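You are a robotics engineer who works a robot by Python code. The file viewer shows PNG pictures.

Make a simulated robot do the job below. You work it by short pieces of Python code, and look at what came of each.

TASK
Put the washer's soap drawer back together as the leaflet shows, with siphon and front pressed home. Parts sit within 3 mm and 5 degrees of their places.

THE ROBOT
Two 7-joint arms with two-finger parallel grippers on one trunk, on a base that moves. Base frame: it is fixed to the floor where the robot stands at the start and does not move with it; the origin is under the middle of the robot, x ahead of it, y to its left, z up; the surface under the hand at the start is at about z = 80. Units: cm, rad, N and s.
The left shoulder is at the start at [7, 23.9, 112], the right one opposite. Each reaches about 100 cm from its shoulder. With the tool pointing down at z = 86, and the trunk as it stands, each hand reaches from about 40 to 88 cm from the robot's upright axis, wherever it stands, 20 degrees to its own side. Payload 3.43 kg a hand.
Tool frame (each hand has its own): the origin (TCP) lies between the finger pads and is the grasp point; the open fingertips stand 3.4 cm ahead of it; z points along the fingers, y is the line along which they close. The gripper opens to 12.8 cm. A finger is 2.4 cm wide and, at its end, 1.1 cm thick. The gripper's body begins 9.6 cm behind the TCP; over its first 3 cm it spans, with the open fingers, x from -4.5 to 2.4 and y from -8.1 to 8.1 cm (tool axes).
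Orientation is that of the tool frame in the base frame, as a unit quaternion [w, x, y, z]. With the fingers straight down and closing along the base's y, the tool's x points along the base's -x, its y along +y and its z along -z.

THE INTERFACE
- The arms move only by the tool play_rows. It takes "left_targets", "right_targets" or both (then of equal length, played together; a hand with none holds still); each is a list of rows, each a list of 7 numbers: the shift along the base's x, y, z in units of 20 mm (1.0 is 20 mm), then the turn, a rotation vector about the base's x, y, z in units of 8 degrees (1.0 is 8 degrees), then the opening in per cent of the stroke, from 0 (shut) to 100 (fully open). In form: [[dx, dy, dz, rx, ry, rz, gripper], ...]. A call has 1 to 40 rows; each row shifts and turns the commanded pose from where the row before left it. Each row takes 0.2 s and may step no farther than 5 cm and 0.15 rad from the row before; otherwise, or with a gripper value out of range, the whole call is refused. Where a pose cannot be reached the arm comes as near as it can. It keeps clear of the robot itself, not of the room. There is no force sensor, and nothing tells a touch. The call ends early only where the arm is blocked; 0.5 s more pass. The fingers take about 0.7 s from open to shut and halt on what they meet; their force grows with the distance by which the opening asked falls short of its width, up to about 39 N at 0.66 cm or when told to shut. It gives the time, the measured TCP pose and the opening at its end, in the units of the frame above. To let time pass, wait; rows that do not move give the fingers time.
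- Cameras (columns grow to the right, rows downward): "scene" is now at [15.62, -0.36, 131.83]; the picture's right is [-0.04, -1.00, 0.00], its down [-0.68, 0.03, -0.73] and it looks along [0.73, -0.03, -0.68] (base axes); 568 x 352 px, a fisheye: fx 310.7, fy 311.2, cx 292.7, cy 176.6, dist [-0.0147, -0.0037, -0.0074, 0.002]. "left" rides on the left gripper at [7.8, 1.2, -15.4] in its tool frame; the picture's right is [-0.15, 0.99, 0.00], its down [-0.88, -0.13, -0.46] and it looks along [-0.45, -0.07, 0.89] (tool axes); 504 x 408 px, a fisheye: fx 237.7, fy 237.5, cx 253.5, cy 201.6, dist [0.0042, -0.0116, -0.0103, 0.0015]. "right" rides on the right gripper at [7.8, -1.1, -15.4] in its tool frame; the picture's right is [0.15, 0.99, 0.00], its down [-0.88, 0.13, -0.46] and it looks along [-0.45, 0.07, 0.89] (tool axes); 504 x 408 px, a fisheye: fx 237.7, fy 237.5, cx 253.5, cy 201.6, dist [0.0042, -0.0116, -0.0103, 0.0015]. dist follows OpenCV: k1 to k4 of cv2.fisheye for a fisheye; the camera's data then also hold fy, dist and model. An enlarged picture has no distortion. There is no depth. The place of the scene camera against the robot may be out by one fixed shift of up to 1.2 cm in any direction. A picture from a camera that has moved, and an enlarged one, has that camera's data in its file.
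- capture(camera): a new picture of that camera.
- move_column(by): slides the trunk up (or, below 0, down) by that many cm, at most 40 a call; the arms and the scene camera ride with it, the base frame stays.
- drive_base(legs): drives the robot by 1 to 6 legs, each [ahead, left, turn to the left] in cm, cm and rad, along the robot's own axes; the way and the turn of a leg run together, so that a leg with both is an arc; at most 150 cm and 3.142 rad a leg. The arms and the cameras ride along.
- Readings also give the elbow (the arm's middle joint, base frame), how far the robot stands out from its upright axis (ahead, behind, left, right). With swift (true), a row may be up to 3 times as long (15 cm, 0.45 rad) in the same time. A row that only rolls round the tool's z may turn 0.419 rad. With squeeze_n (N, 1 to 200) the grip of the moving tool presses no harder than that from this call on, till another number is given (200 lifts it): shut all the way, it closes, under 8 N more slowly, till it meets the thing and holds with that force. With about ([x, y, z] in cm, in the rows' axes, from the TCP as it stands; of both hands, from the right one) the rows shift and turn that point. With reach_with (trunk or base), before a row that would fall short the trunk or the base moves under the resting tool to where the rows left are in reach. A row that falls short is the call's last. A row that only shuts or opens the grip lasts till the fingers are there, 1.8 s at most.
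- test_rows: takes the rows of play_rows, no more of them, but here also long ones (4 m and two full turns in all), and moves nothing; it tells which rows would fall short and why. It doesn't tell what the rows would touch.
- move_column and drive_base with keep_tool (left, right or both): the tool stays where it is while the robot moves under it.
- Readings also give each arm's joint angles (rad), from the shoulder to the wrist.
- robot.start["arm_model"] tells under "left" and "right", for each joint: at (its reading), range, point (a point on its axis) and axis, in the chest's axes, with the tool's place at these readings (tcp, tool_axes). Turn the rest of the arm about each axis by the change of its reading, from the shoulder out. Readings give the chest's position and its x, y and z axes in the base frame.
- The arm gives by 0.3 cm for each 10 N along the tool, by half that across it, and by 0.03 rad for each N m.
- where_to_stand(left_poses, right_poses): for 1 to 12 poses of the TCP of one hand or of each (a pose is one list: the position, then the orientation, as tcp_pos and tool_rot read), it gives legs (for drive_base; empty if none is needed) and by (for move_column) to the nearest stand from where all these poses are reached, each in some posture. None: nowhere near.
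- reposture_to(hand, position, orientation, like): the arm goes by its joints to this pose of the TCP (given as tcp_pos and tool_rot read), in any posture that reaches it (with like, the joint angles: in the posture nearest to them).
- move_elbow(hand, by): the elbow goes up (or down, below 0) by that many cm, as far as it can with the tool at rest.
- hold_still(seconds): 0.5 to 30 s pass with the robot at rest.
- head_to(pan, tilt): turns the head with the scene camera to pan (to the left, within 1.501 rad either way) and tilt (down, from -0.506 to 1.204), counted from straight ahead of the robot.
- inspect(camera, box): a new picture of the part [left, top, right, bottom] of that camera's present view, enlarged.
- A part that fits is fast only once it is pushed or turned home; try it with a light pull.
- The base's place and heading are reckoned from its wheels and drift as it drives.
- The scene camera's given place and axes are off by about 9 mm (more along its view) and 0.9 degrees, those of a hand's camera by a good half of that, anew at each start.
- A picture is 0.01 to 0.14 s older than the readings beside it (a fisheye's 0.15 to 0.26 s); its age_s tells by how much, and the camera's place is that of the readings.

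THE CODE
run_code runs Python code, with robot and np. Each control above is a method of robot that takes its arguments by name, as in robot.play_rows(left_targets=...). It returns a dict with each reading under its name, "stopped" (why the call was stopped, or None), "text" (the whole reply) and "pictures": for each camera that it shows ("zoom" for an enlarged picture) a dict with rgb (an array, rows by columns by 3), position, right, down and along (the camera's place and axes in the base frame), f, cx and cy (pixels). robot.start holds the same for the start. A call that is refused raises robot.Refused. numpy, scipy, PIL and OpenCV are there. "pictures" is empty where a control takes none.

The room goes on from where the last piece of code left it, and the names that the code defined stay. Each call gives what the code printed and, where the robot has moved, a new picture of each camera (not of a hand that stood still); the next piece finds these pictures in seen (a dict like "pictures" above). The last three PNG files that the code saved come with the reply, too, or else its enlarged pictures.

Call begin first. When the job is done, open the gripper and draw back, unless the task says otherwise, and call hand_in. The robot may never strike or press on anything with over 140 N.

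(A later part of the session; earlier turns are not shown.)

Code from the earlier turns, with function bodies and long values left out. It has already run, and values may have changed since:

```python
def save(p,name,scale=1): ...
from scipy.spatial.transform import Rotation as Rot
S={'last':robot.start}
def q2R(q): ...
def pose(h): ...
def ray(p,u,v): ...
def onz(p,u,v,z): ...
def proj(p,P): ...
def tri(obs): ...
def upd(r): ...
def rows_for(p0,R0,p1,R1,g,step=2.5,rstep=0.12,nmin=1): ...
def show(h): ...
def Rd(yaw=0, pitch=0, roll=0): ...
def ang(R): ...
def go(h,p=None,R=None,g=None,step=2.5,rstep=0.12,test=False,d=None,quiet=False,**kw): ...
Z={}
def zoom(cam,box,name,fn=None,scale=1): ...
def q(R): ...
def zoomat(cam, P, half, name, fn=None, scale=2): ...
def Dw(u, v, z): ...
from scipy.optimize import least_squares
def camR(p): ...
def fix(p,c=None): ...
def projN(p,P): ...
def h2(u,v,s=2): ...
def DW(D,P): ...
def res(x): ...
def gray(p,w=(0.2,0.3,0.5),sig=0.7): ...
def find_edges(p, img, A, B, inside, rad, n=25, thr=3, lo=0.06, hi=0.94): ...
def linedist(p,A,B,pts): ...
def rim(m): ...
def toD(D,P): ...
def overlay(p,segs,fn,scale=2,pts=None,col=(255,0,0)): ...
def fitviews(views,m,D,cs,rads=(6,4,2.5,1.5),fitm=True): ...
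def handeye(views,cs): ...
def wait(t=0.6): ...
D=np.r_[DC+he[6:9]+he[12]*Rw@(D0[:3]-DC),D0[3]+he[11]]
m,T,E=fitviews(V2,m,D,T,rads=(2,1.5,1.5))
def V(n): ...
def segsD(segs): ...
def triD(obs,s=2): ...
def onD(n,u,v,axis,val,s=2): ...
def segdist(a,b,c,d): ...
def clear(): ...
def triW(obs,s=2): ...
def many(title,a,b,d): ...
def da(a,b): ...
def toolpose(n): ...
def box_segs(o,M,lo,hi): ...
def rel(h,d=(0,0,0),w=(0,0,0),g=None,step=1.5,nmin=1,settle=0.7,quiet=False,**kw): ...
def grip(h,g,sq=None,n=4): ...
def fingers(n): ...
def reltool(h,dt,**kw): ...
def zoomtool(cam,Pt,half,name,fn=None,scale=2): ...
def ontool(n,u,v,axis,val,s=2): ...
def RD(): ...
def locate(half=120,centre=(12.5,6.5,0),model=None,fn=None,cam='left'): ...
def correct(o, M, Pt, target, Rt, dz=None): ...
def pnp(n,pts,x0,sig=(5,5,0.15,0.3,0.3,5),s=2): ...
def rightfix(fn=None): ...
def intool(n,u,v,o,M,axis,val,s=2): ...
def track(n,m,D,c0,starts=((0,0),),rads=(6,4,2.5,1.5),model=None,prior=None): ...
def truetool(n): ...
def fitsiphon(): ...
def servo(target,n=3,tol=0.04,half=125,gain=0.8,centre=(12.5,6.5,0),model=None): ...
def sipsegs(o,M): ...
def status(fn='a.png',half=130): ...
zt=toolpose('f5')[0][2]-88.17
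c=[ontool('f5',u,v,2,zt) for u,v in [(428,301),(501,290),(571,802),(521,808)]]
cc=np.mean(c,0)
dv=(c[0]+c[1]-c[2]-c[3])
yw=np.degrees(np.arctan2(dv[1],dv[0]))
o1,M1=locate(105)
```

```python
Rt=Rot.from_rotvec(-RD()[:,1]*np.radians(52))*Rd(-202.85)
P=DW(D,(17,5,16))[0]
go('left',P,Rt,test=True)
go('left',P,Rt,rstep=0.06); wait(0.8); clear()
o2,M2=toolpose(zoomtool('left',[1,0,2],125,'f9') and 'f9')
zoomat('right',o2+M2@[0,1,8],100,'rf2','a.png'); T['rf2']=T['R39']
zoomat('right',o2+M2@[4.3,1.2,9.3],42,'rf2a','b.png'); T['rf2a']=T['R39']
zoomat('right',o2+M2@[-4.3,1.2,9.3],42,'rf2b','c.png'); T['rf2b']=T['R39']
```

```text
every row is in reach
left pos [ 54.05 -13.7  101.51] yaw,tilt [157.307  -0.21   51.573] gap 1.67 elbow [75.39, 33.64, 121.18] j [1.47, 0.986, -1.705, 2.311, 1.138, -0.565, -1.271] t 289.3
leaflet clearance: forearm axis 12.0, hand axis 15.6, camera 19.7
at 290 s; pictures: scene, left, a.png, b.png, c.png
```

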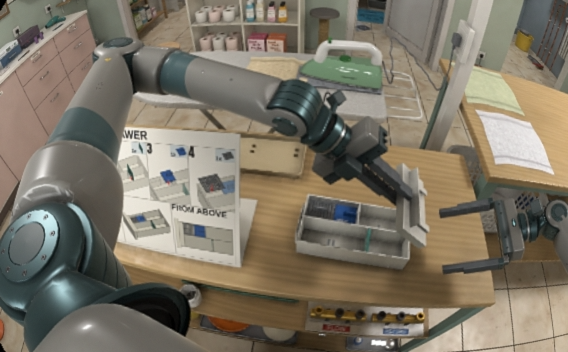

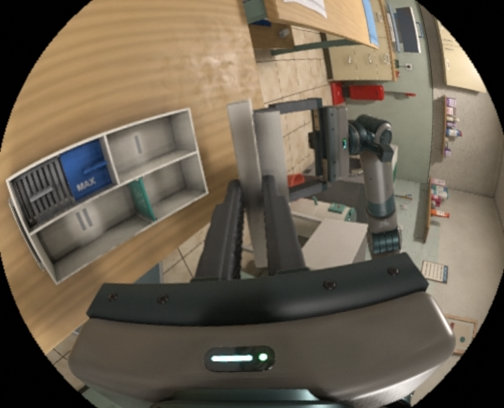

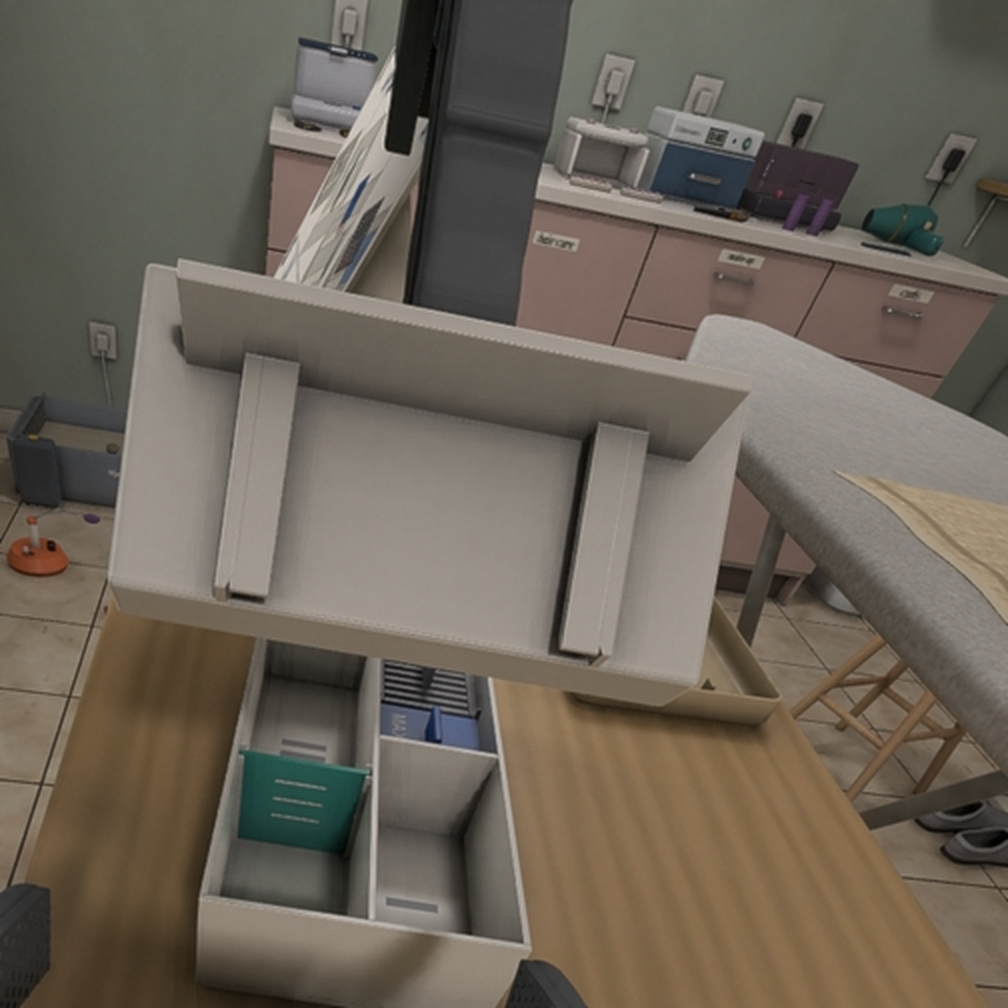

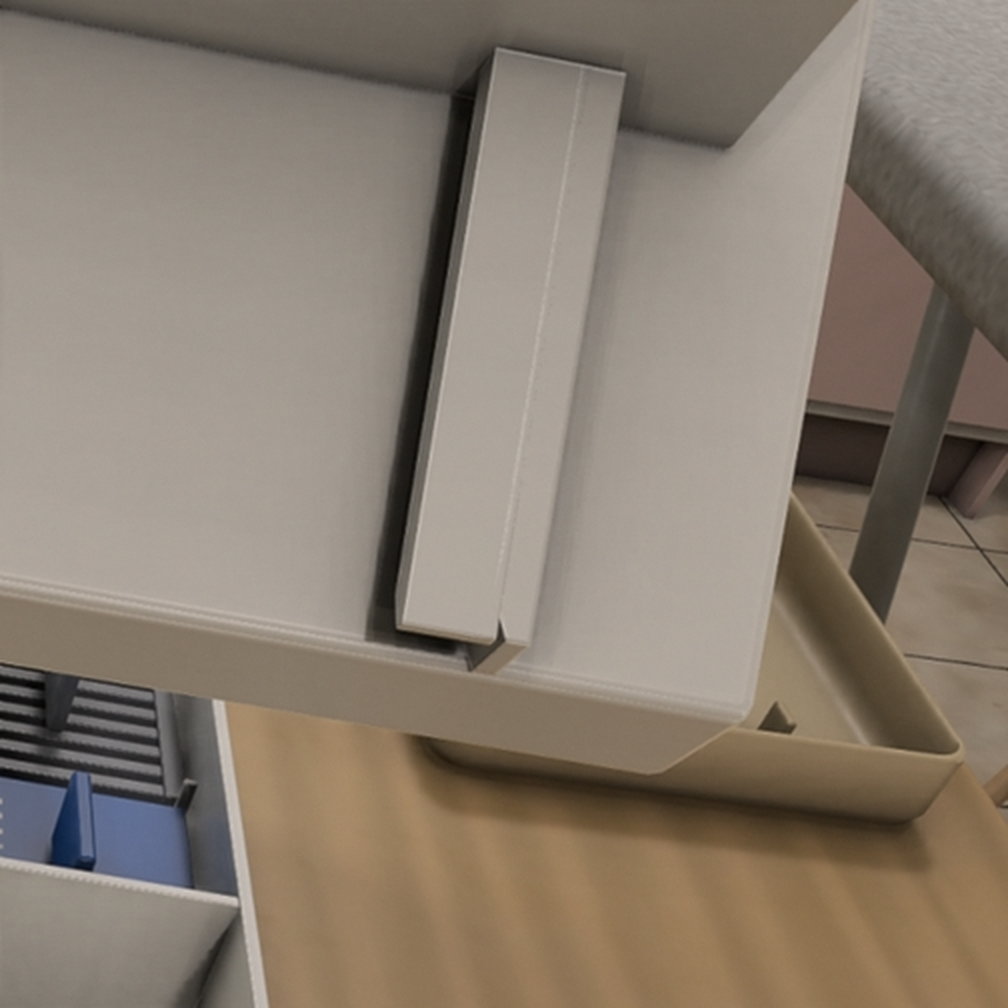

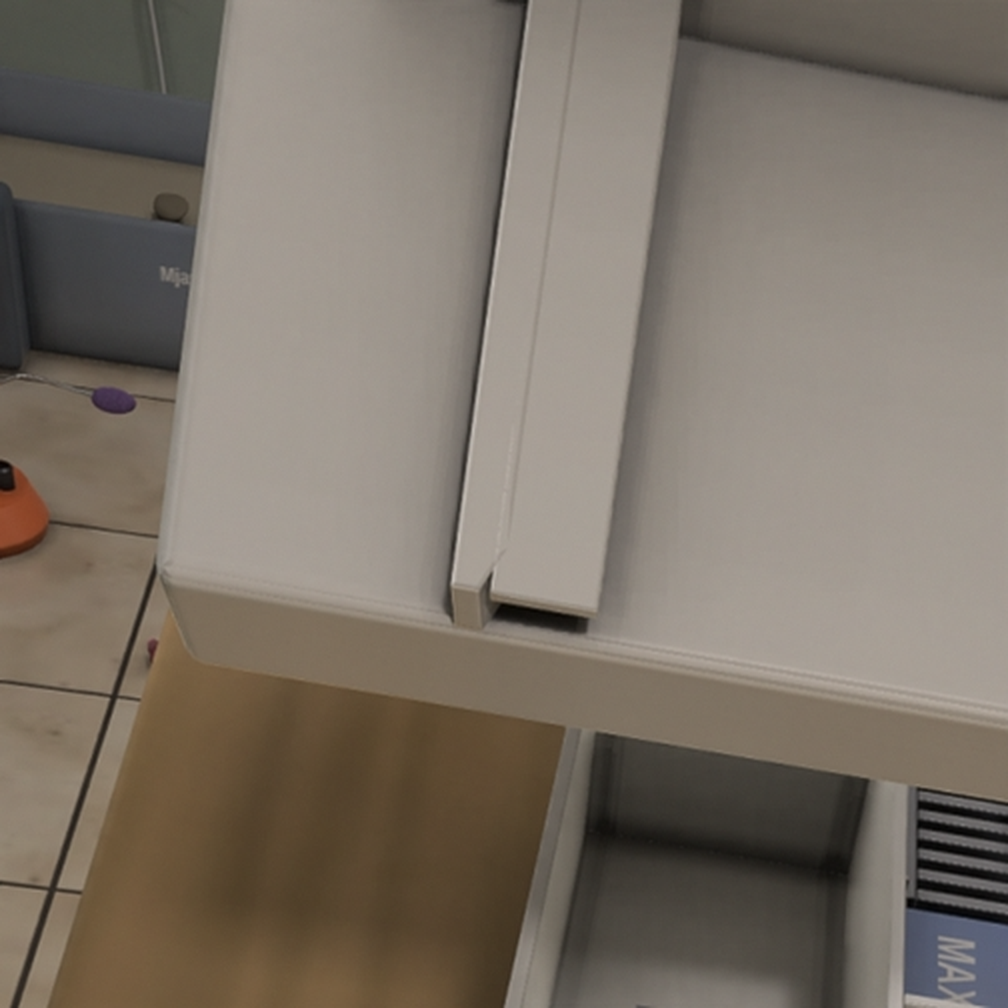

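```python
go('left',DW(D,(10,6.5,17))[0],Rd(-202.85),rstep=0.06); wait(0.8); clear()
def rayT(n,u,v,o,M,true=True):
    oo,d=ray(V(n) if true else fix(Z[n]),*h2(u,v)); return M.T@(oo-o),M.T@d
def triT(rs):
    A=np.zeros((3,3));b=np.zeros(3)
    for o,d in rs: Q=np.eye(3)-np.outer(d,d);A+=Q;b+=Q@o
    X=np.linalg.solve(A,b); return X,round(max(np.linalg.norm(np.cross(X-o,d)) for o,d in rs),3)
a=lambda u,v:rayT('rf1',u,v,o1,M1); b=lambda n,u,v:rayT(n,u,v,o2,M2); l=lambda u,v:rayT('f8',u,v,*toolpose('f8'),true=False)
print('near wall outer',triT([a(247,621),b('rf2b',453,584)]))
print('near flange inner',triT([a(291,628),b('rf2b',599,610)]))
print('far flange inner',triT([a(539,671),b('rf2a',398,627)]))
print('far wall outer',triT([a(578,677),b('rf2a',528,644)]))
print('lip near top',triT([a(192,374),b('rf2',179,259)]),'bottom',triT([a(192,396),b('rf2',178,277)]))
print('lip far top',triT([a(740,478),b('rf2',751,377),l(607,334)]),'bottom',triT([a(732,493),b('rf2',750,392)]))
print('panel back bottom near',triT([a(159,591),b('rf2b',159,570)]),'far',triT([a(664,678),b('rf2a',752,715)]))
print('panel back top near',triT([a(153,228),b('rf2',147,265)]),'far',triT([a(810,359),l(514,298)]))
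zoomtool('left',[6.5,1,3],42,'f10','a.png')
zoomtool('left',[-5,0.5,2],42,'f11','b.png')
```

```text
left pos [ 57.98  -7.7  102.48] yaw,tilt [157.268  -0.045   0.225] gap 1.67 elbow [74.73, 21.35, 133.08] j [1.862, 0.675, -1.869, 2.142, 1.698, -1.353, -1.332] t 293.9
leaflet clearance: forearm axis 24.1, hand axis 22.9, camera 27.6
near wall outer (array([-4.898,  1.409,  9.446]), np.float64(0.063))
near flange inner (array([-3.585,  1.395,  9.441]), np.float64(0.061))
far flange inner (array([3.911, 1.353, 9.472]), np.float64(0.02))
far wall outer (array([5.154, 1.403, 9.443]), np.float64(0.03))
lip near top (array([-6.383,  2.975,  3.636]), np.float64(0.023)) bottom (array([-6.362,  2.999,  4.021]), np.float64(0.035))
lip far top (array([6.536, 3.108, 3.698]), np.float64(0.086)) bottom (array([6.62 , 2.955, 3.993]), np.float64(0.043))
panel back bottom near (array([-7.666,  0.624,  9.385]), np.float64(0.05)) far (array([7.934, 0.672, 9.382]), np.float64(0.024))
panel back top near (array([-7.668,  0.663,  1.818]), np.float64(0.014)) far (array([7.698, 0.992, 1.813]), np.float64(0.026))
at 295 s; pictures: scene, left, a.png, b.png
```

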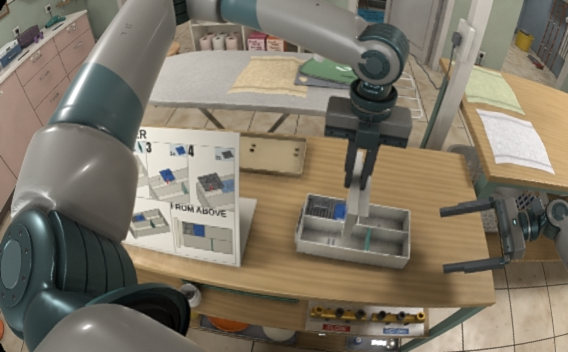

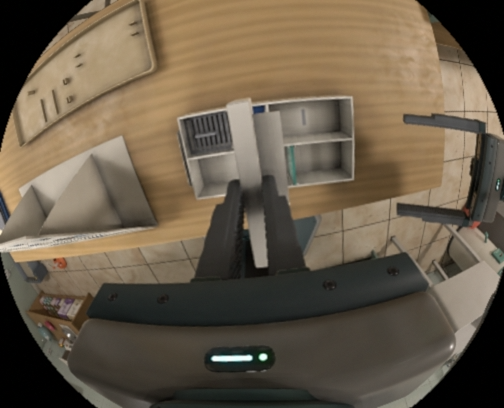

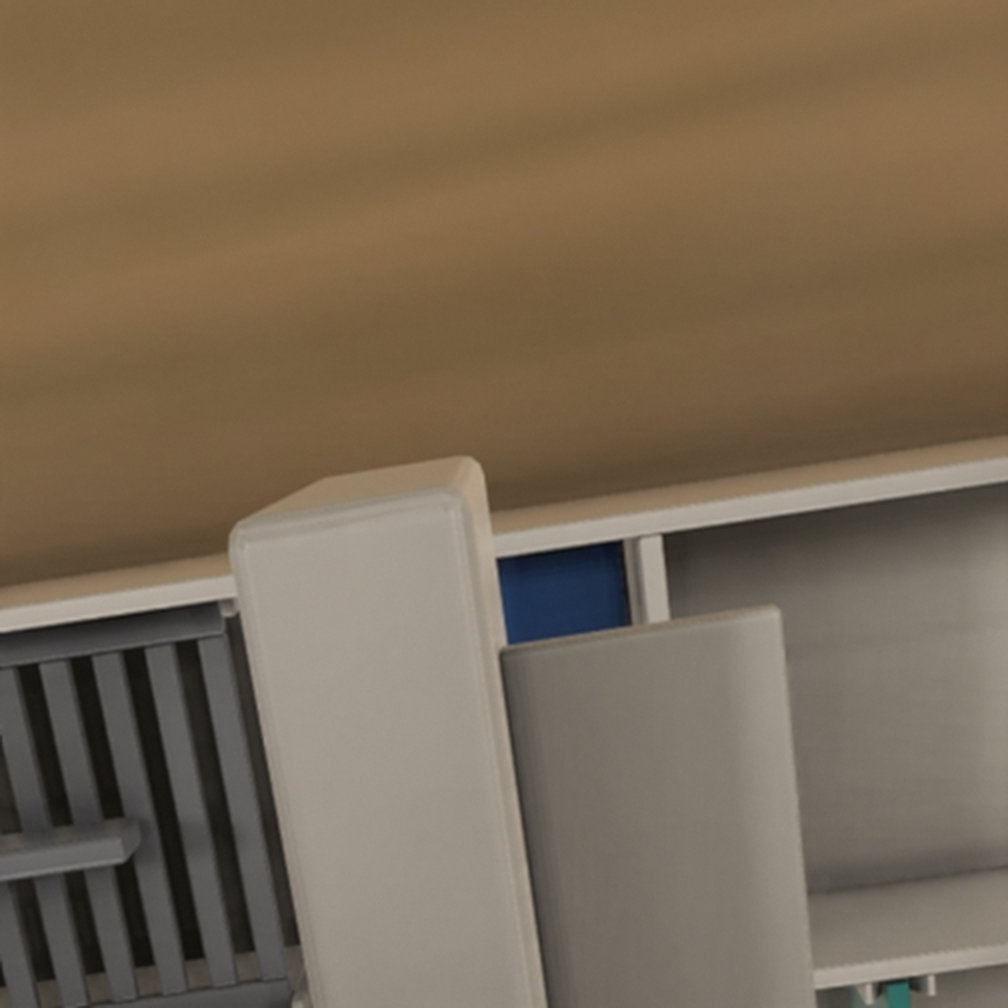

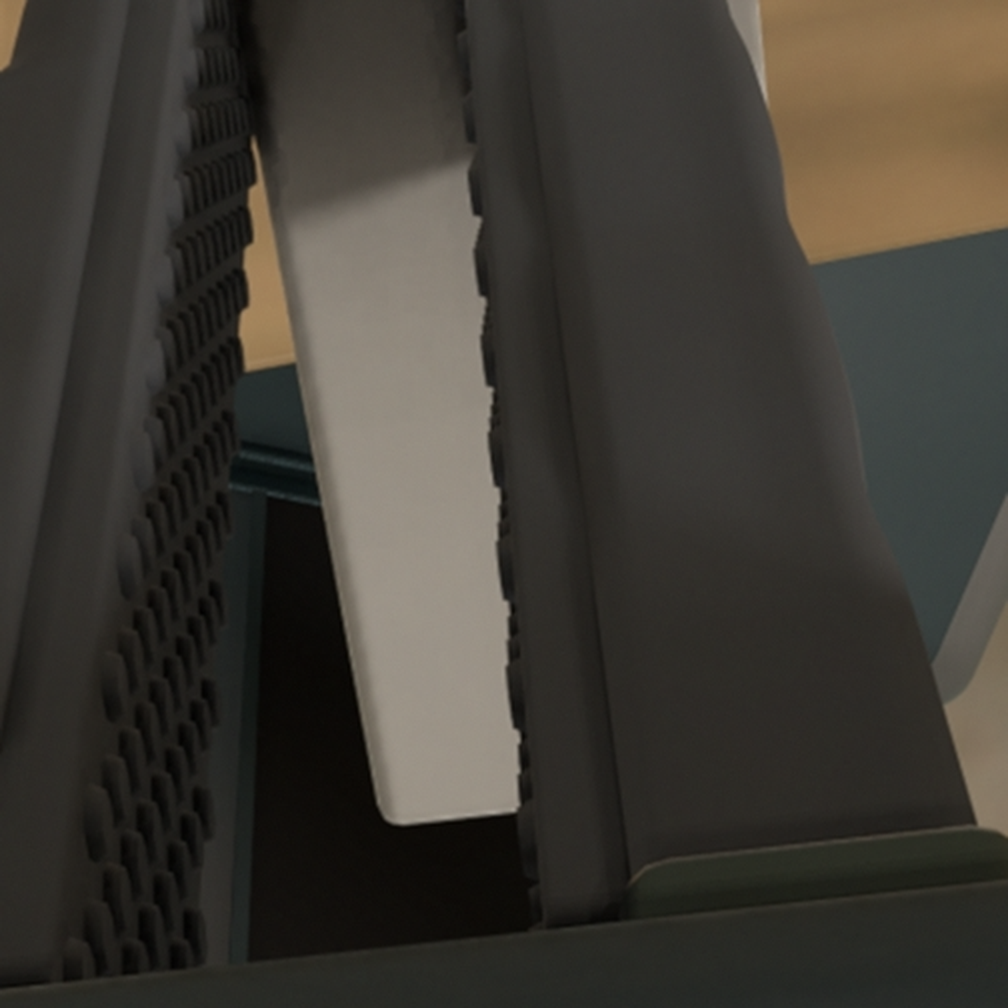

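```python
print('lip root',[ontool('f10',u,v,2,3.68) for u,v in [(505,652),(546,1000)]])
print('lip edge',[ontool('f10',u,v,2,3.72) for u,v in [(779,612),(812,985)]])
print('front top',[ontool('f10',u,v,2,1.95) for u,v in [(229,545),(303,1000)]],[ontool('f11',u,v,2,1.92) for u,v in [(257,150),(381,810)]])
print('back bottom',[ontool('f10',u,v,2,9.25) for u,v in [(484,472),(497,570)]])
print('far end bottom',[ontool('f10',u,v,2,9.25) for u,v in [(330,477),(465,456)]],'top',[ontool('f10',u,v,2,1.95) for u,v in [(260,515),(440,487)]])
print('near end top',[ontool('f11',u,v,2,1.85) for u,v in [(400,826),(515,813)]])
# channel section in the tilted view, on the plane of its mouth
print([intool('rf2b',u,v,o2,M2,2,9.44) for u,v in [(453,584),(477,588),(456,623),(483,627)]])
print([intool('rf2a',u,v,o2,M2,2,9.44) for u,v in [(528,644),(506,641),(495,672),(470,670)]])
print([intool('rf2b',u,v,o2,M2,1,1.39) for u,v in [(465,470),(507,470),(613,480)]],[intool('rf2a',u,v,o2,M2,1,1.39) for u,v in [(426,420),(527,420),(565,420),(497,49),(627,72)]])
```

```text
lip root [array([6.502, 0.975, 3.68 ]), array([3.72 , 0.922, 3.68 ])]
lip edge [array([6.484, 3.152, 3.72 ]), array([3.517, 3.162, 3.72 ])]
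front top [array([ 7.658, -0.828,  1.95 ]), array([ 4.406, -0.897,  1.95 ])] [array([-1.14 , -0.805,  1.92 ]), array([-7.703, -0.772,  1.92 ])]
back bottom [array([7.617, 0.914, 9.25 ]), array([6.716, 0.911, 9.25 ])]
far end bottom [array([ 7.789, -0.595,  9.25 ]), array([7.785, 0.75 , 9.25 ])] top [array([ 7.818, -0.574,  1.95 ]), array([7.815, 0.709, 1.95 ])]
near end top [array([-7.841, -0.627,  1.85 ]), array([-7.836,  0.371,  1.85 ])]
[array([-4.837,  1.393,  9.44 ]), array([-4.621,  1.398,  9.44 ]), array([-4.848,  0.722,  9.44 ]), array([-4.596,  0.735,  9.44 ])]
[array([5.188, 1.4  , 9.44 ]), array([4.972, 1.383, 9.44 ]), array([5.178, 0.747, 9.44 ]), array([4.937, 0.699, 9.44 ])]
[array([-4.868,  1.39 ,  8.455]), array([-4.502,  1.39 ,  8.391]), array([-3.562,  1.39 ,  8.313])] [array([3.817, 1.39 , 7.518]), array([4.809, 1.39 , 7.346]), array([5.183, 1.39 , 7.281]), array([3.912, 1.39 , 4.008]), array([5.213, 1.39 , 3.986])]
at 295 s; pictures: none, as the robot has not moved
```

```python
PT=[-0.01,0.915,9.33]; RT=Rd(np.degrees(D[3])-180)
o,M=locate(110); d,w=correct(o,M,PT,(-0.74,6.52,5),RT); rel('left',d,w,step=1.5); clear()
o,M=locate(125,centre=(10,6.5,0)); d,w=correct(o,M,PT,(-0.74,6.52,2),RT); rel('left',d,w,step=0.8); clear()
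o,M=locate(130,centre=(10,6.5,0),fn='a.png'); d,w=correct(o,M,PT,(-0.74,6.52,2),RT)
zoom('scene',[210,70,380,240],'sc2','b.png',1.6)
zoomat('right',DW(D,(0,6.5,3))[0],55,'rf3','c.png')
```

```text
L54 inliers 289 true tcp [ 57.926  -7.686 102.49 ] ang [157.429  -0.064   0.119]  minus reading [-0.002  0.058  0.08 ]
now [10.81   6.369  7.664] shift [ 4.629 10.562 -2.662] turn [ 0.134  0.013 -0.274]
left pos [62.63  2.82 99.82] yaw,tilt [157.268   0.18   -0.315] gap 1.67 elbow [75.48, 33.4, 130.11] j [1.848, 0.969, -1.932, 2.29, 1.602, -1.372, -1.463] t 297.5
leaflet clearance: forearm axis 19.3, hand axis 11.5, camera 17.2
L55 inliers 228 true tcp [62.477  2.82  99.758] ang [157.356   0.179  -0.221]  minus reading [-0.068  0.008  0.057]
now [-0.694  6.443  4.927] shift [ 0.078  0.055 -2.931] turn [-0.273 -0.079 -0.201]
left pos [62.84  2.87 96.97] yaw,tilt [156.683   0.132   0.495] gap 1.67 elbow [75.55, 33.52, 128.76] j [1.813, 0.97, -1.974, 2.288, 1.538, -1.323, -1.466] t 299.5
leaflet clearance: forearm axis 16.7, hand axis 11.2, camera 15.6
L56 inliers 254 true tcp [62.653  3.011 96.881] ang [156.871   0.065   0.44 ]  minus reading [-0.09   0.019 -0.021]
now [-0.832  6.542  2.061] shift [-0.098 -0.136 -0.054] turn [ 0.379 -0.232  0.283]
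at 299 s; pictures: scene, left, a.png, b.png, c.png
```

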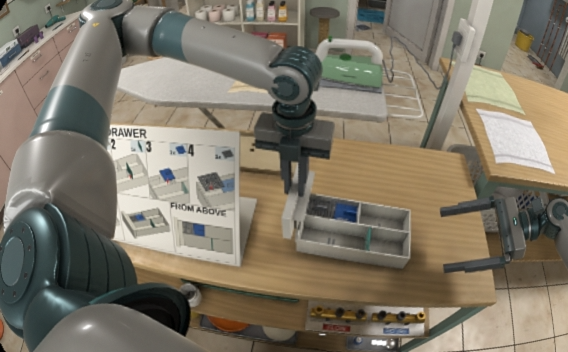

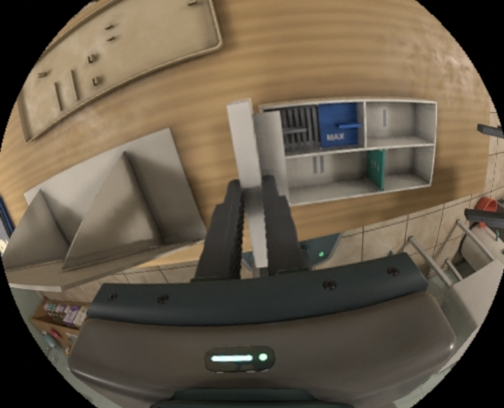

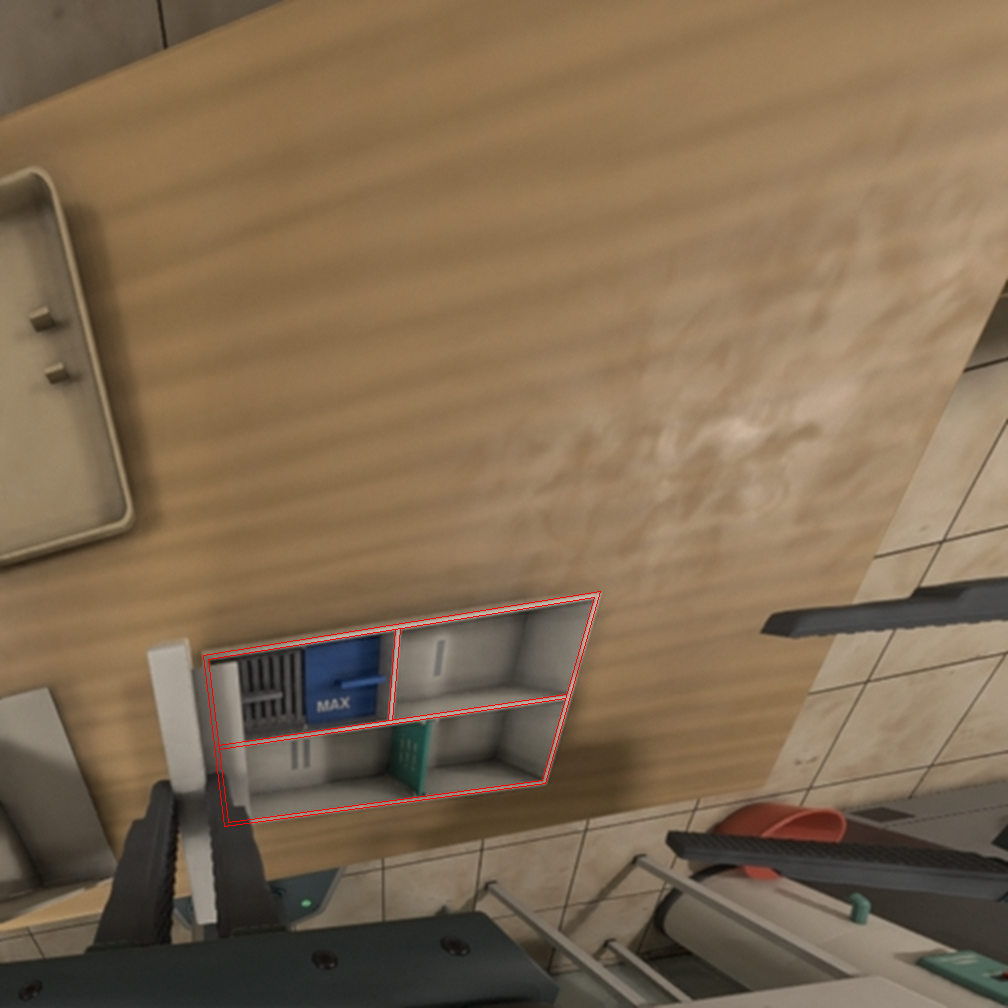

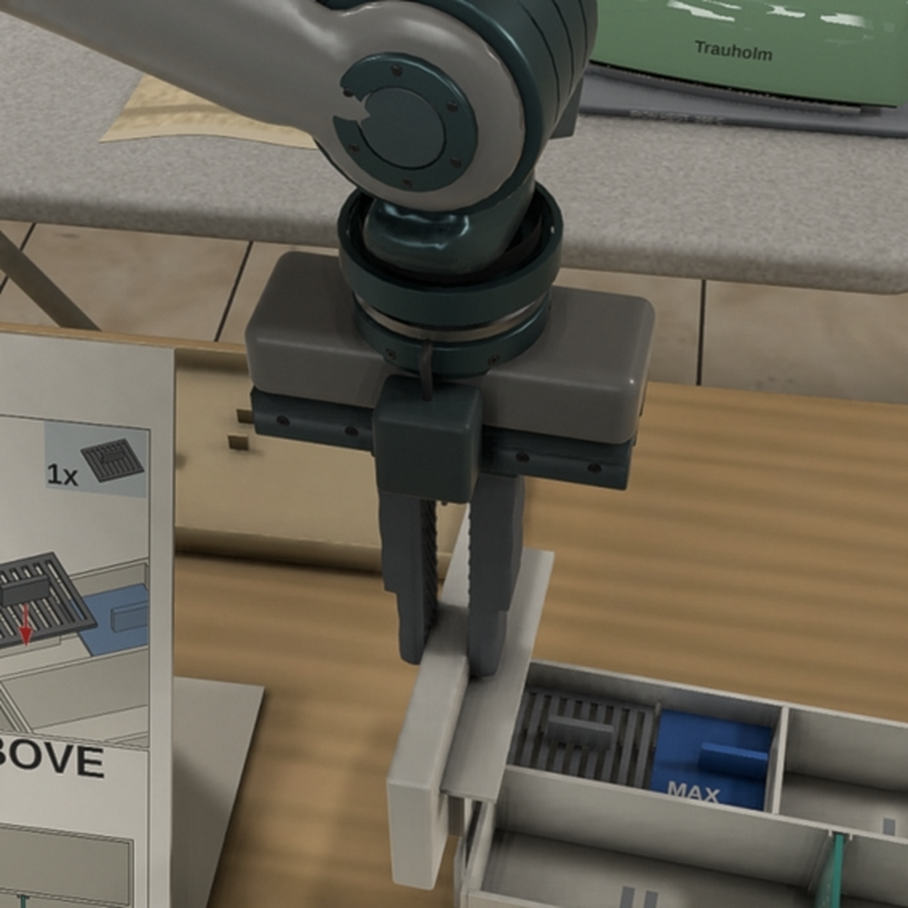

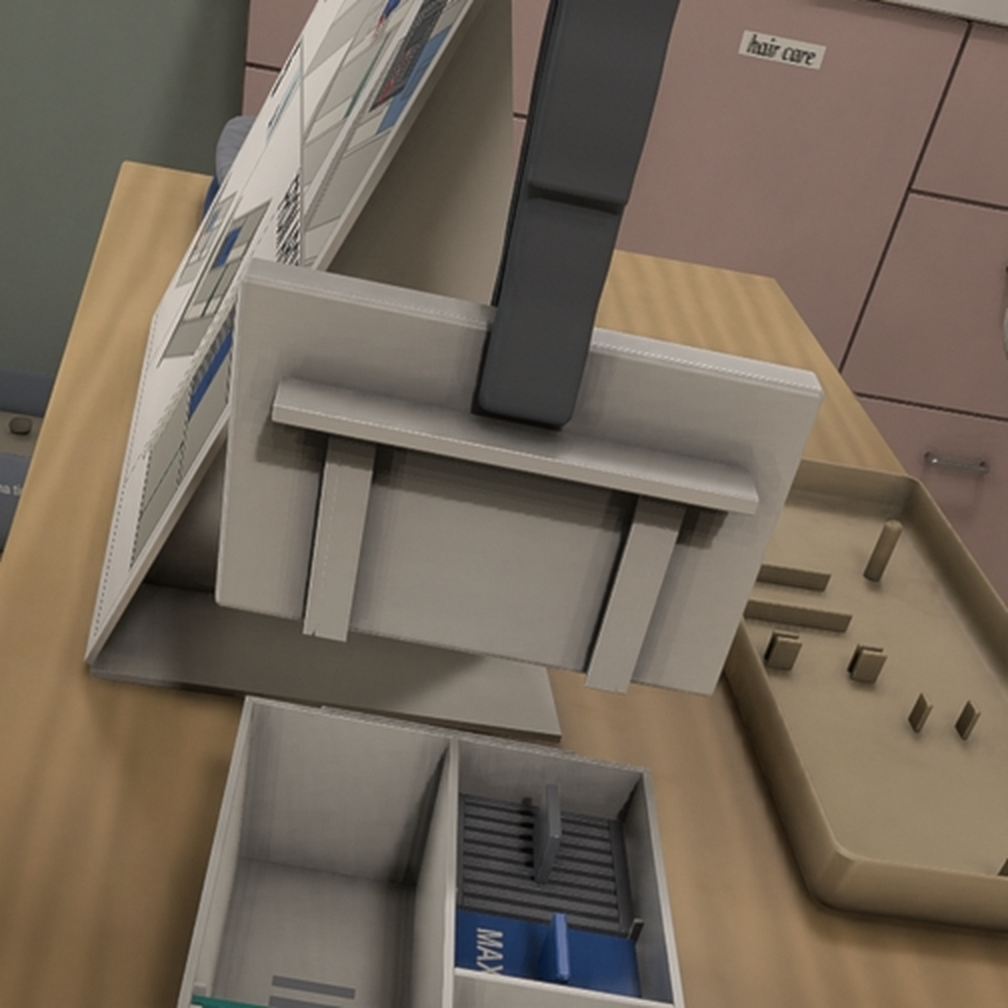

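```python
def rim2(m):
    L,W,t,vm,tf,uc,tb=m; a=2.8
    return [((a,0,0),(L,0,0),(0,1,0)),((a,t,0),(L-t,t,0),(0,-1,0)),((a,vm,0),(L-t,vm,0),(0,1,0)),((a,vm+t,0),(L-t,vm+t,0),(0,-1,0)),
     ((a,W-t,0),(L-t,W-t,0),(0,1,0)),((a,W,0),(L,W,0),(0,-1,0)),
     ((L-tb,t,0),(L-tb,W-t,0),(1,0,0)),((L,0,0),(L,W,0),(-1,0,0)),((uc,vm+t,0),(uc,W-t,0),(1,0,0)),((uc+t,vm+t,0),(uc+t,W-t,0),(-1,0,0))]
o,M=servo((-0.74,6.52,0.45),n=5,half=100,centre=(13.5,6.5,0),model=rim2); clear()
zoomat('left',DW(D,(0,12,0))[0],42,'f12'); T['f12']=T[S['n']]; overlay(V('f12'),segsD(rim(m)),'a.png')
sc=robot.capture(camera='scene')['pictures']['scene']; print('scene cam in drawer frame',toD(D,sc['position']))
zoom('scene',[272,205,320,253],'sc3','b.png',1.8)
zoomat('right',DW(D,(0,6.5,1))[0],42,'rf3','c.png'); T['rf3']=rightfix()
```

```text
L57 inliers 285 true tcp [62.642  3.022 96.885] ang [156.89    0.066   0.432]  minus reading [-0.101  0.029 -0.017]
  at [-0.838  6.528  2.065] err [-0.045 -0.087 -1.615] turn [ 0.372 -0.229  0.264]
L58 inliers 295 true tcp [62.426  2.882 95.627] ang [156.843  -0.211  -0.271]  minus reading [-0.077 -0.005  0.088]
  at [-0.739  6.428  0.795] err [ 0.085 -0.035 -0.345] turn [-0.167  0.3    0.311]
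L59 inliers 297 true tcp [62.567  2.903 95.389] ang [157.291  -0.076   0.187]  minus reading [-0.019 -0.046  0.071]
  at [-0.739  6.534  0.565] err [-0.013  0.006 -0.115] turn [ 0.202 -0.003 -0.136]
leaflet clearance: forearm axis 15.5, hand axis 11.4, camera 15.0
scene cam in drawer frame [  5.985 -31.449  57.082]
R60 227 [ 0.33  -0.272  0.377] [ 0.144 -0.483 -0.847]
at 303 s; pictures: scene, left, a.png, b.png, c.png
```

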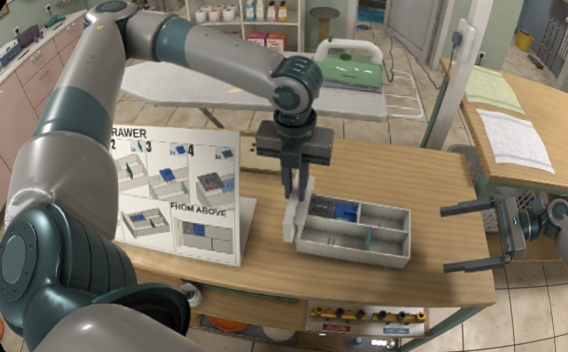

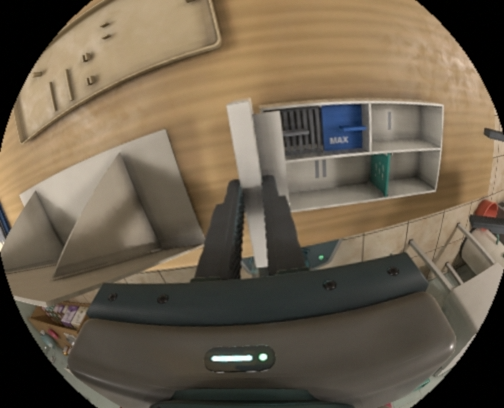

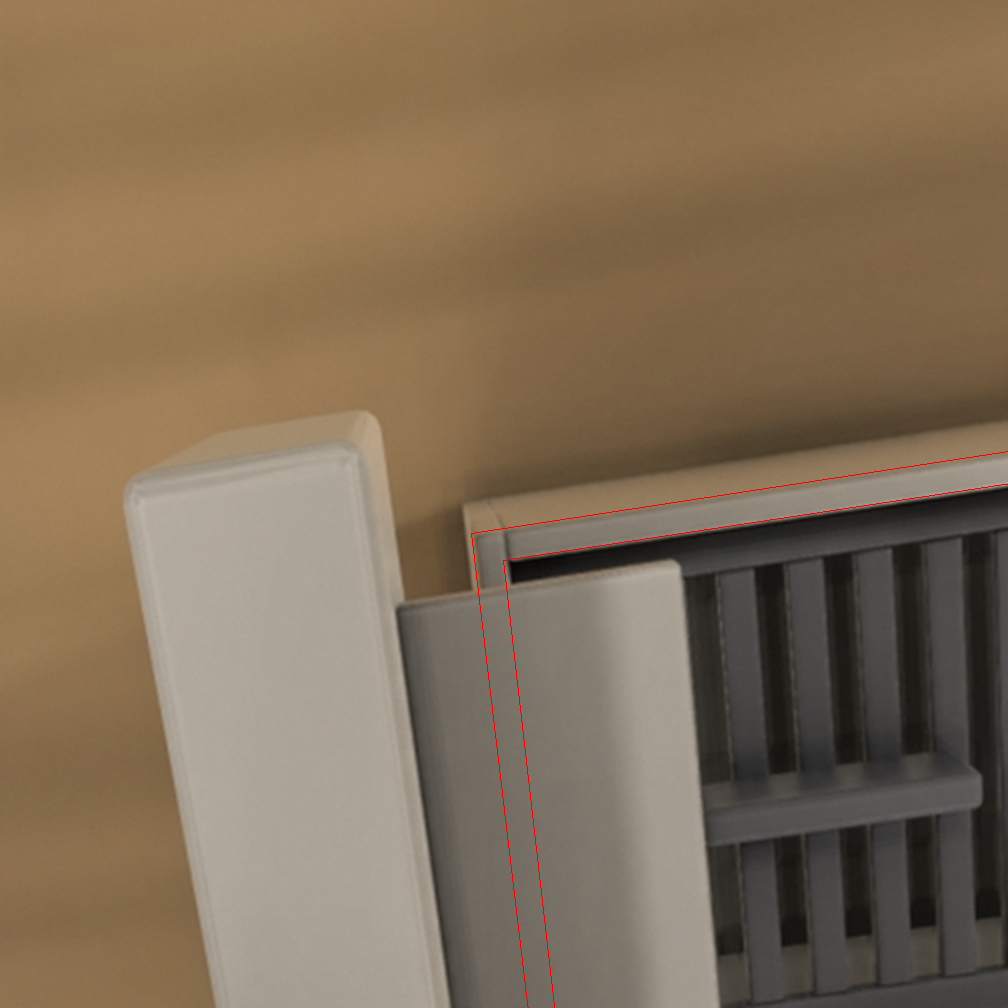

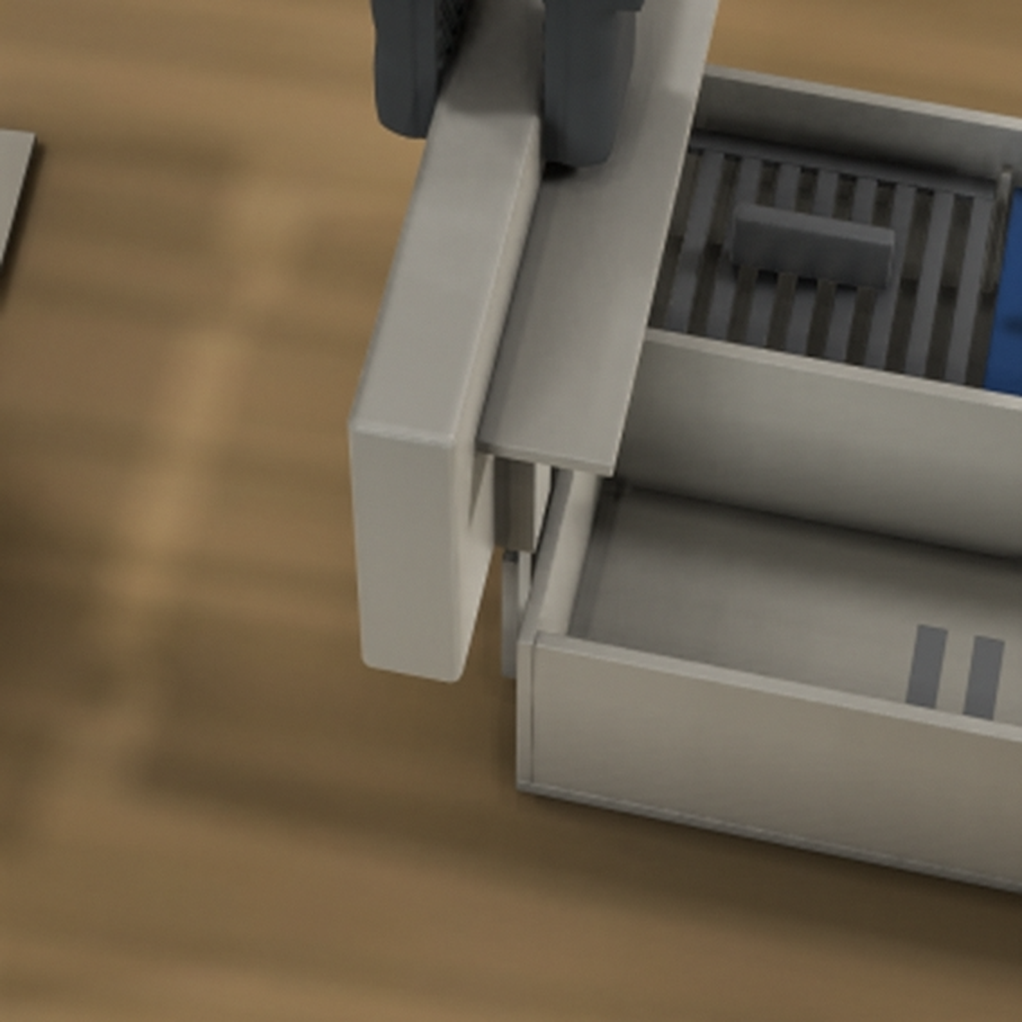

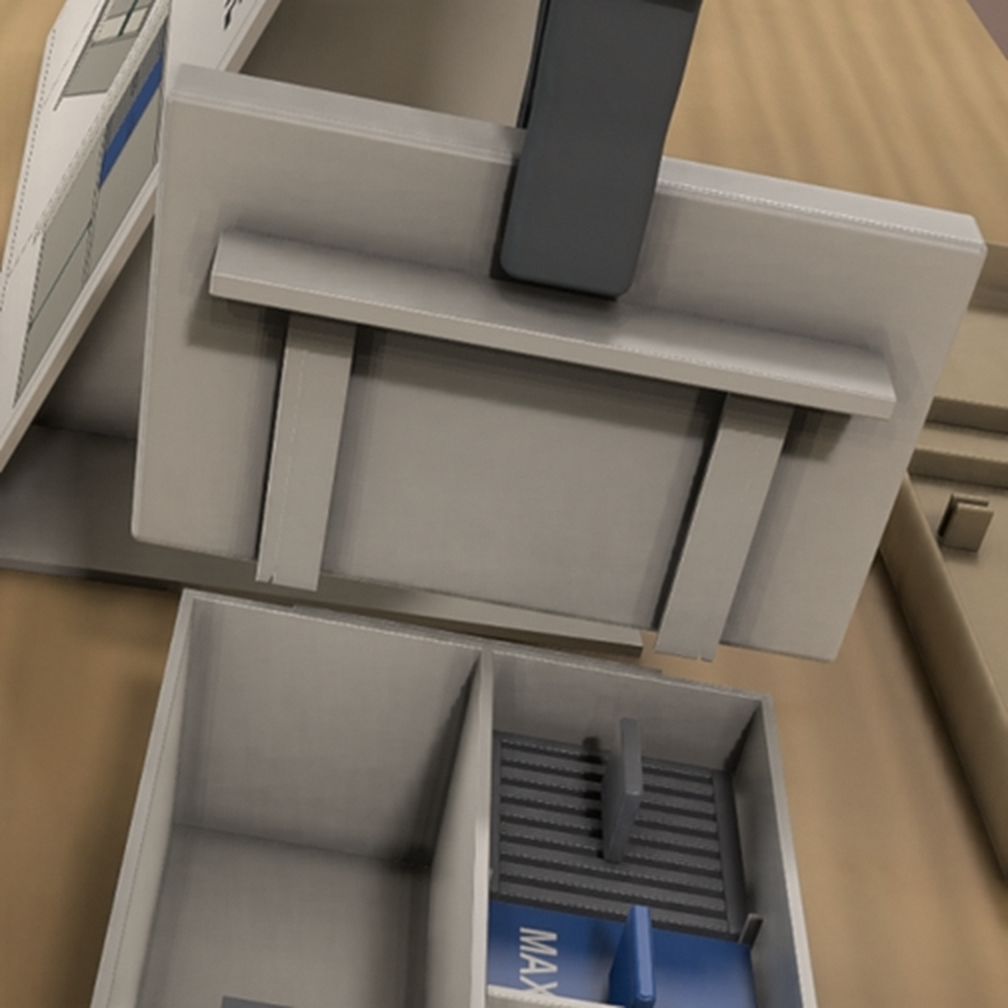

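```python
zoomat('scene',DW(D,(11,5,0))[0],72,'scD')
def track_scene():
    best=None
    p=Z['scD']
    # coarse shift from the back near corner, found by search
    for dx in np.arange(-1.5,1.6,0.5):
        for dy in np.arange(-1.5,1.6,0.5):
            c=np.r_[dx,dy,0,0,0,0.]; q_=fix(p,c); img=GI
            n=sum(len(find_edges(q_,img,DW(D,a)[0],DW(D,b)[0],DW(D,i)[0]-np.array(D[:3]),4,n=12,thr=6)) for a,b,i in rim2(m))
            if best is None or n>best[0]: best=(n,c)
    return best
GI=gray(Z['scD']); b_=track_scene(); print(b_)
c=b_[1]
for rad in (6,4,2.5,1.5,1.5):
    q_=fix(Z['scD'],c); Es=[find_edges(q_,GI,DW(D,a)[0],DW(D,b)[0],DW(D,i)[0]-np.array(D[:3]),rad) for a,b,i in rim2(m)]
    def res(x):
        q_=fix(Z['scD'],x); r=np.concatenate([linedist(q_,DW(D,a)[0],DW(D,b)[0],pts) for (a,b,_),pts in zip(rim2(m),Es) if len(pts)]); fs=0.3*max(1,rad/2)
        return np.r_[np.sign(r)*fs*np.sqrt(np.log1p((r/fs)**2)),x[:3]/1.0,x[3:]/0.016]
    s=least_squares(res,c,x_scale=[1,1,1,.02,.02,.02]); c=s.x
print(c[:3],np.degrees(c[3:]),np.sum(abs(s.fun)<0.3),len(s.fun)); T['scD']=c; T['sc3']=c
overlay(V('scD'),segsD(rim(m)),'a.png')
def enh(n,box,fn,k=4,segs=None):
    p=dict(V(n)); x0,y0,x1,y1=box; a=np.asarray(p['rgb'])[y0:y1,x0:x1].astype(float); lo,hi=np.percentile(a,[1,99.5]); p['rgb']=np.clip((a-lo)/(hi-lo)*255,0,255).astype(np.uint8); p['cx']-=x0;p['cy']-=y0
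    overlay(p,segs or [],fn,k)
enh('sc3',(230,240,350,400),'b.png',7)
print('wall',[onD('sc3',u,v,1,1.5,s=1.8) for u,v in [(496,545),(535,550)]],'rail',[onD('sc3',u,v,1,2.07,s=1.8) for u,v in [(502,600),(517,600)]],'drawer corner',[onD('sc3',u,v,1,0,s=1.8) for u,v in [(519,640),(518,785),(538,640)]])
print('panel',[onD('sc3',u,v,1,-1.2,s=1.8) for u,v in [(362,650),(463,660)]])
```

```text
(107, array([0.5, 0. , 0. , 0. , 0. , 0. ]))
[ 0.318 -0.628 -1.179] [-0.574 -0.268 -0.343] 244 256
wall [array([-0.692,  1.5  ,  0.492]), array([-0.003,  1.5  ,  0.58 ])] rail [array([-0.696,  2.07 , -2.384]), array([-0.421,  2.07 , -2.278])] drawer corner [array([0.041, 0.   , 0.098]), array([ 0.067,  0.   , -5.217]), array([0.372, 0.   , 0.228])]
panel [array([-2.413, -1.2  ,  0.909]), array([-0.668, -1.2  ,  1.259])]
at 303 s; pictures: a.png, b.png
```

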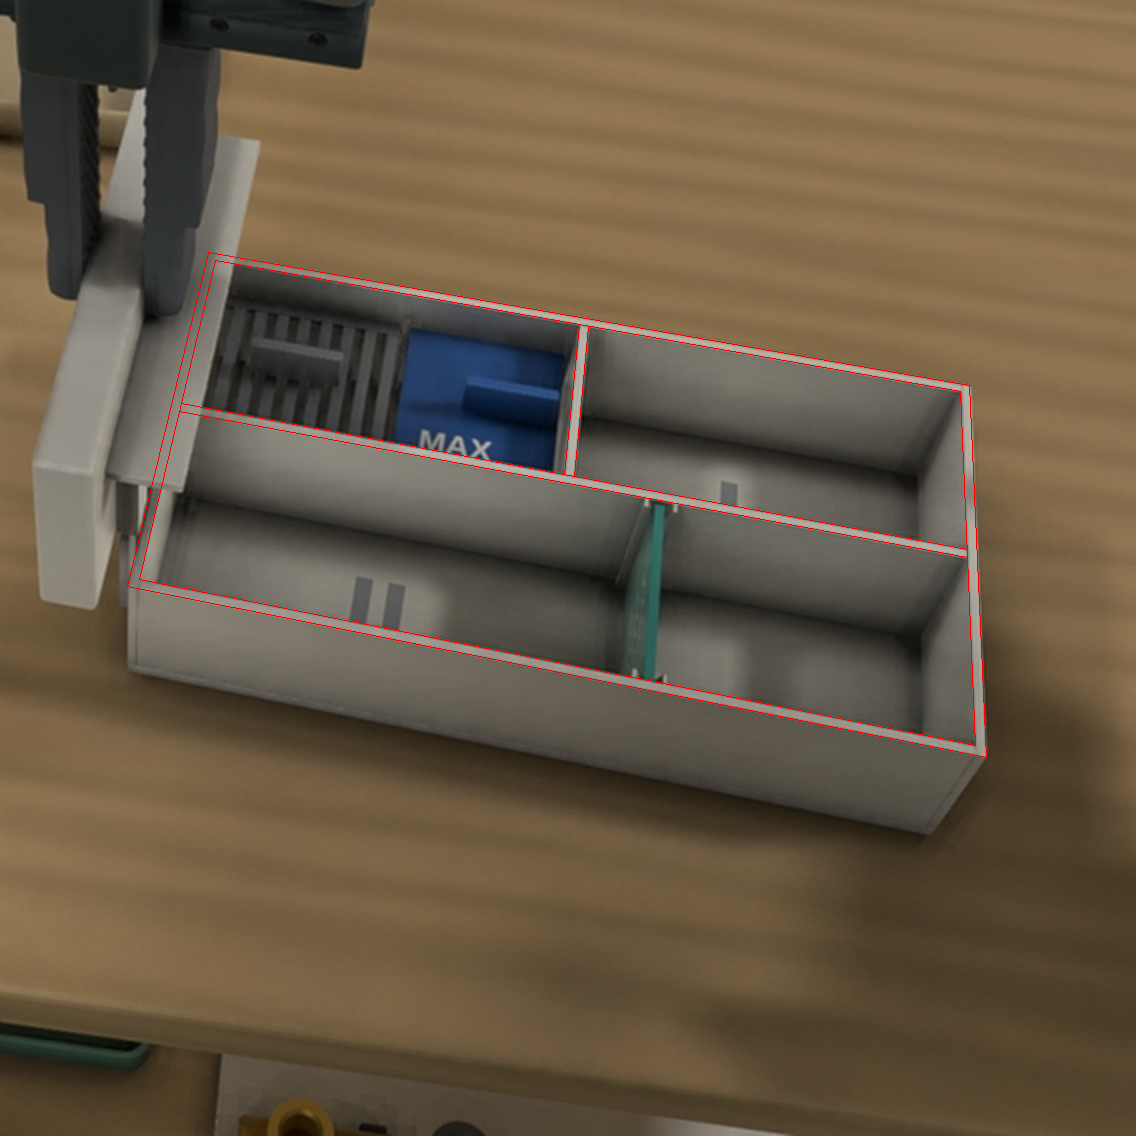

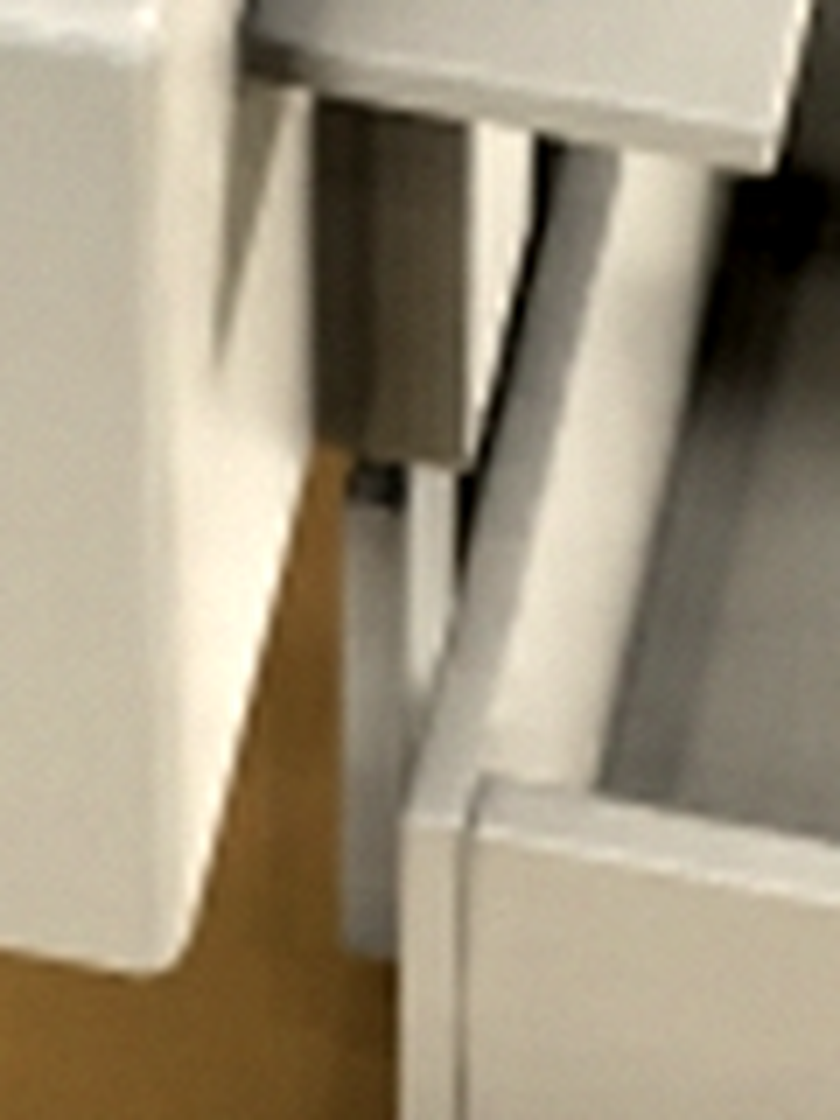

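```python
def fstat():
    o,M=locate(105,centre=(13.5,6.5,0),model=rim2); print('   PT at',toD(D,o+M@np.array(PT))); return o,M
rel('left',RD()@[-0.04,0,-0.35],step=0.12,quiet=True); o,M=fstat()
if -0.86<toD(D,o+M@np.array(PT))[0]<-0.72 and abs(toD(D,o+M@np.array(PT))[1]-6.52)<0.15:
    rel('left',[0,0,-0.45],step=0.1,quiet=True); o,M=fstat()
    rel('left',[0,0,-0.45],step=0.1,quiet=True); o,M=fstat()
zoom('scene',[272,205,320,253],'sc3','b.png',1.8)
zoomat('right',DW(D,(0,6.5,1))[0],42,'rf3','c.png')
```

```text
L61 inliers 283 true tcp [62.597  2.969 95.014] ang [157.286  -0.18    0.194]  minus reading [ 0.136 -0.006 -0.061]
   PT at [-0.811  6.553  0.189]
L62 inliers 292 true tcp [62.679  2.968 94.571] ang [157.287  -0.178   0.188]  minus reading [-0.111  0.043 -0.034]
   PT at [-0.842  6.629 -0.254]
L63 inliers 293 true tcp [62.672  2.907 94.05 ] ang [157.316  -0.137   0.262]  minus reading [ 0.004 -0.091  0.022]
   PT at [-0.771  6.64  -0.773]
at 309 s; pictures: scene, left, b.png, c.png
```

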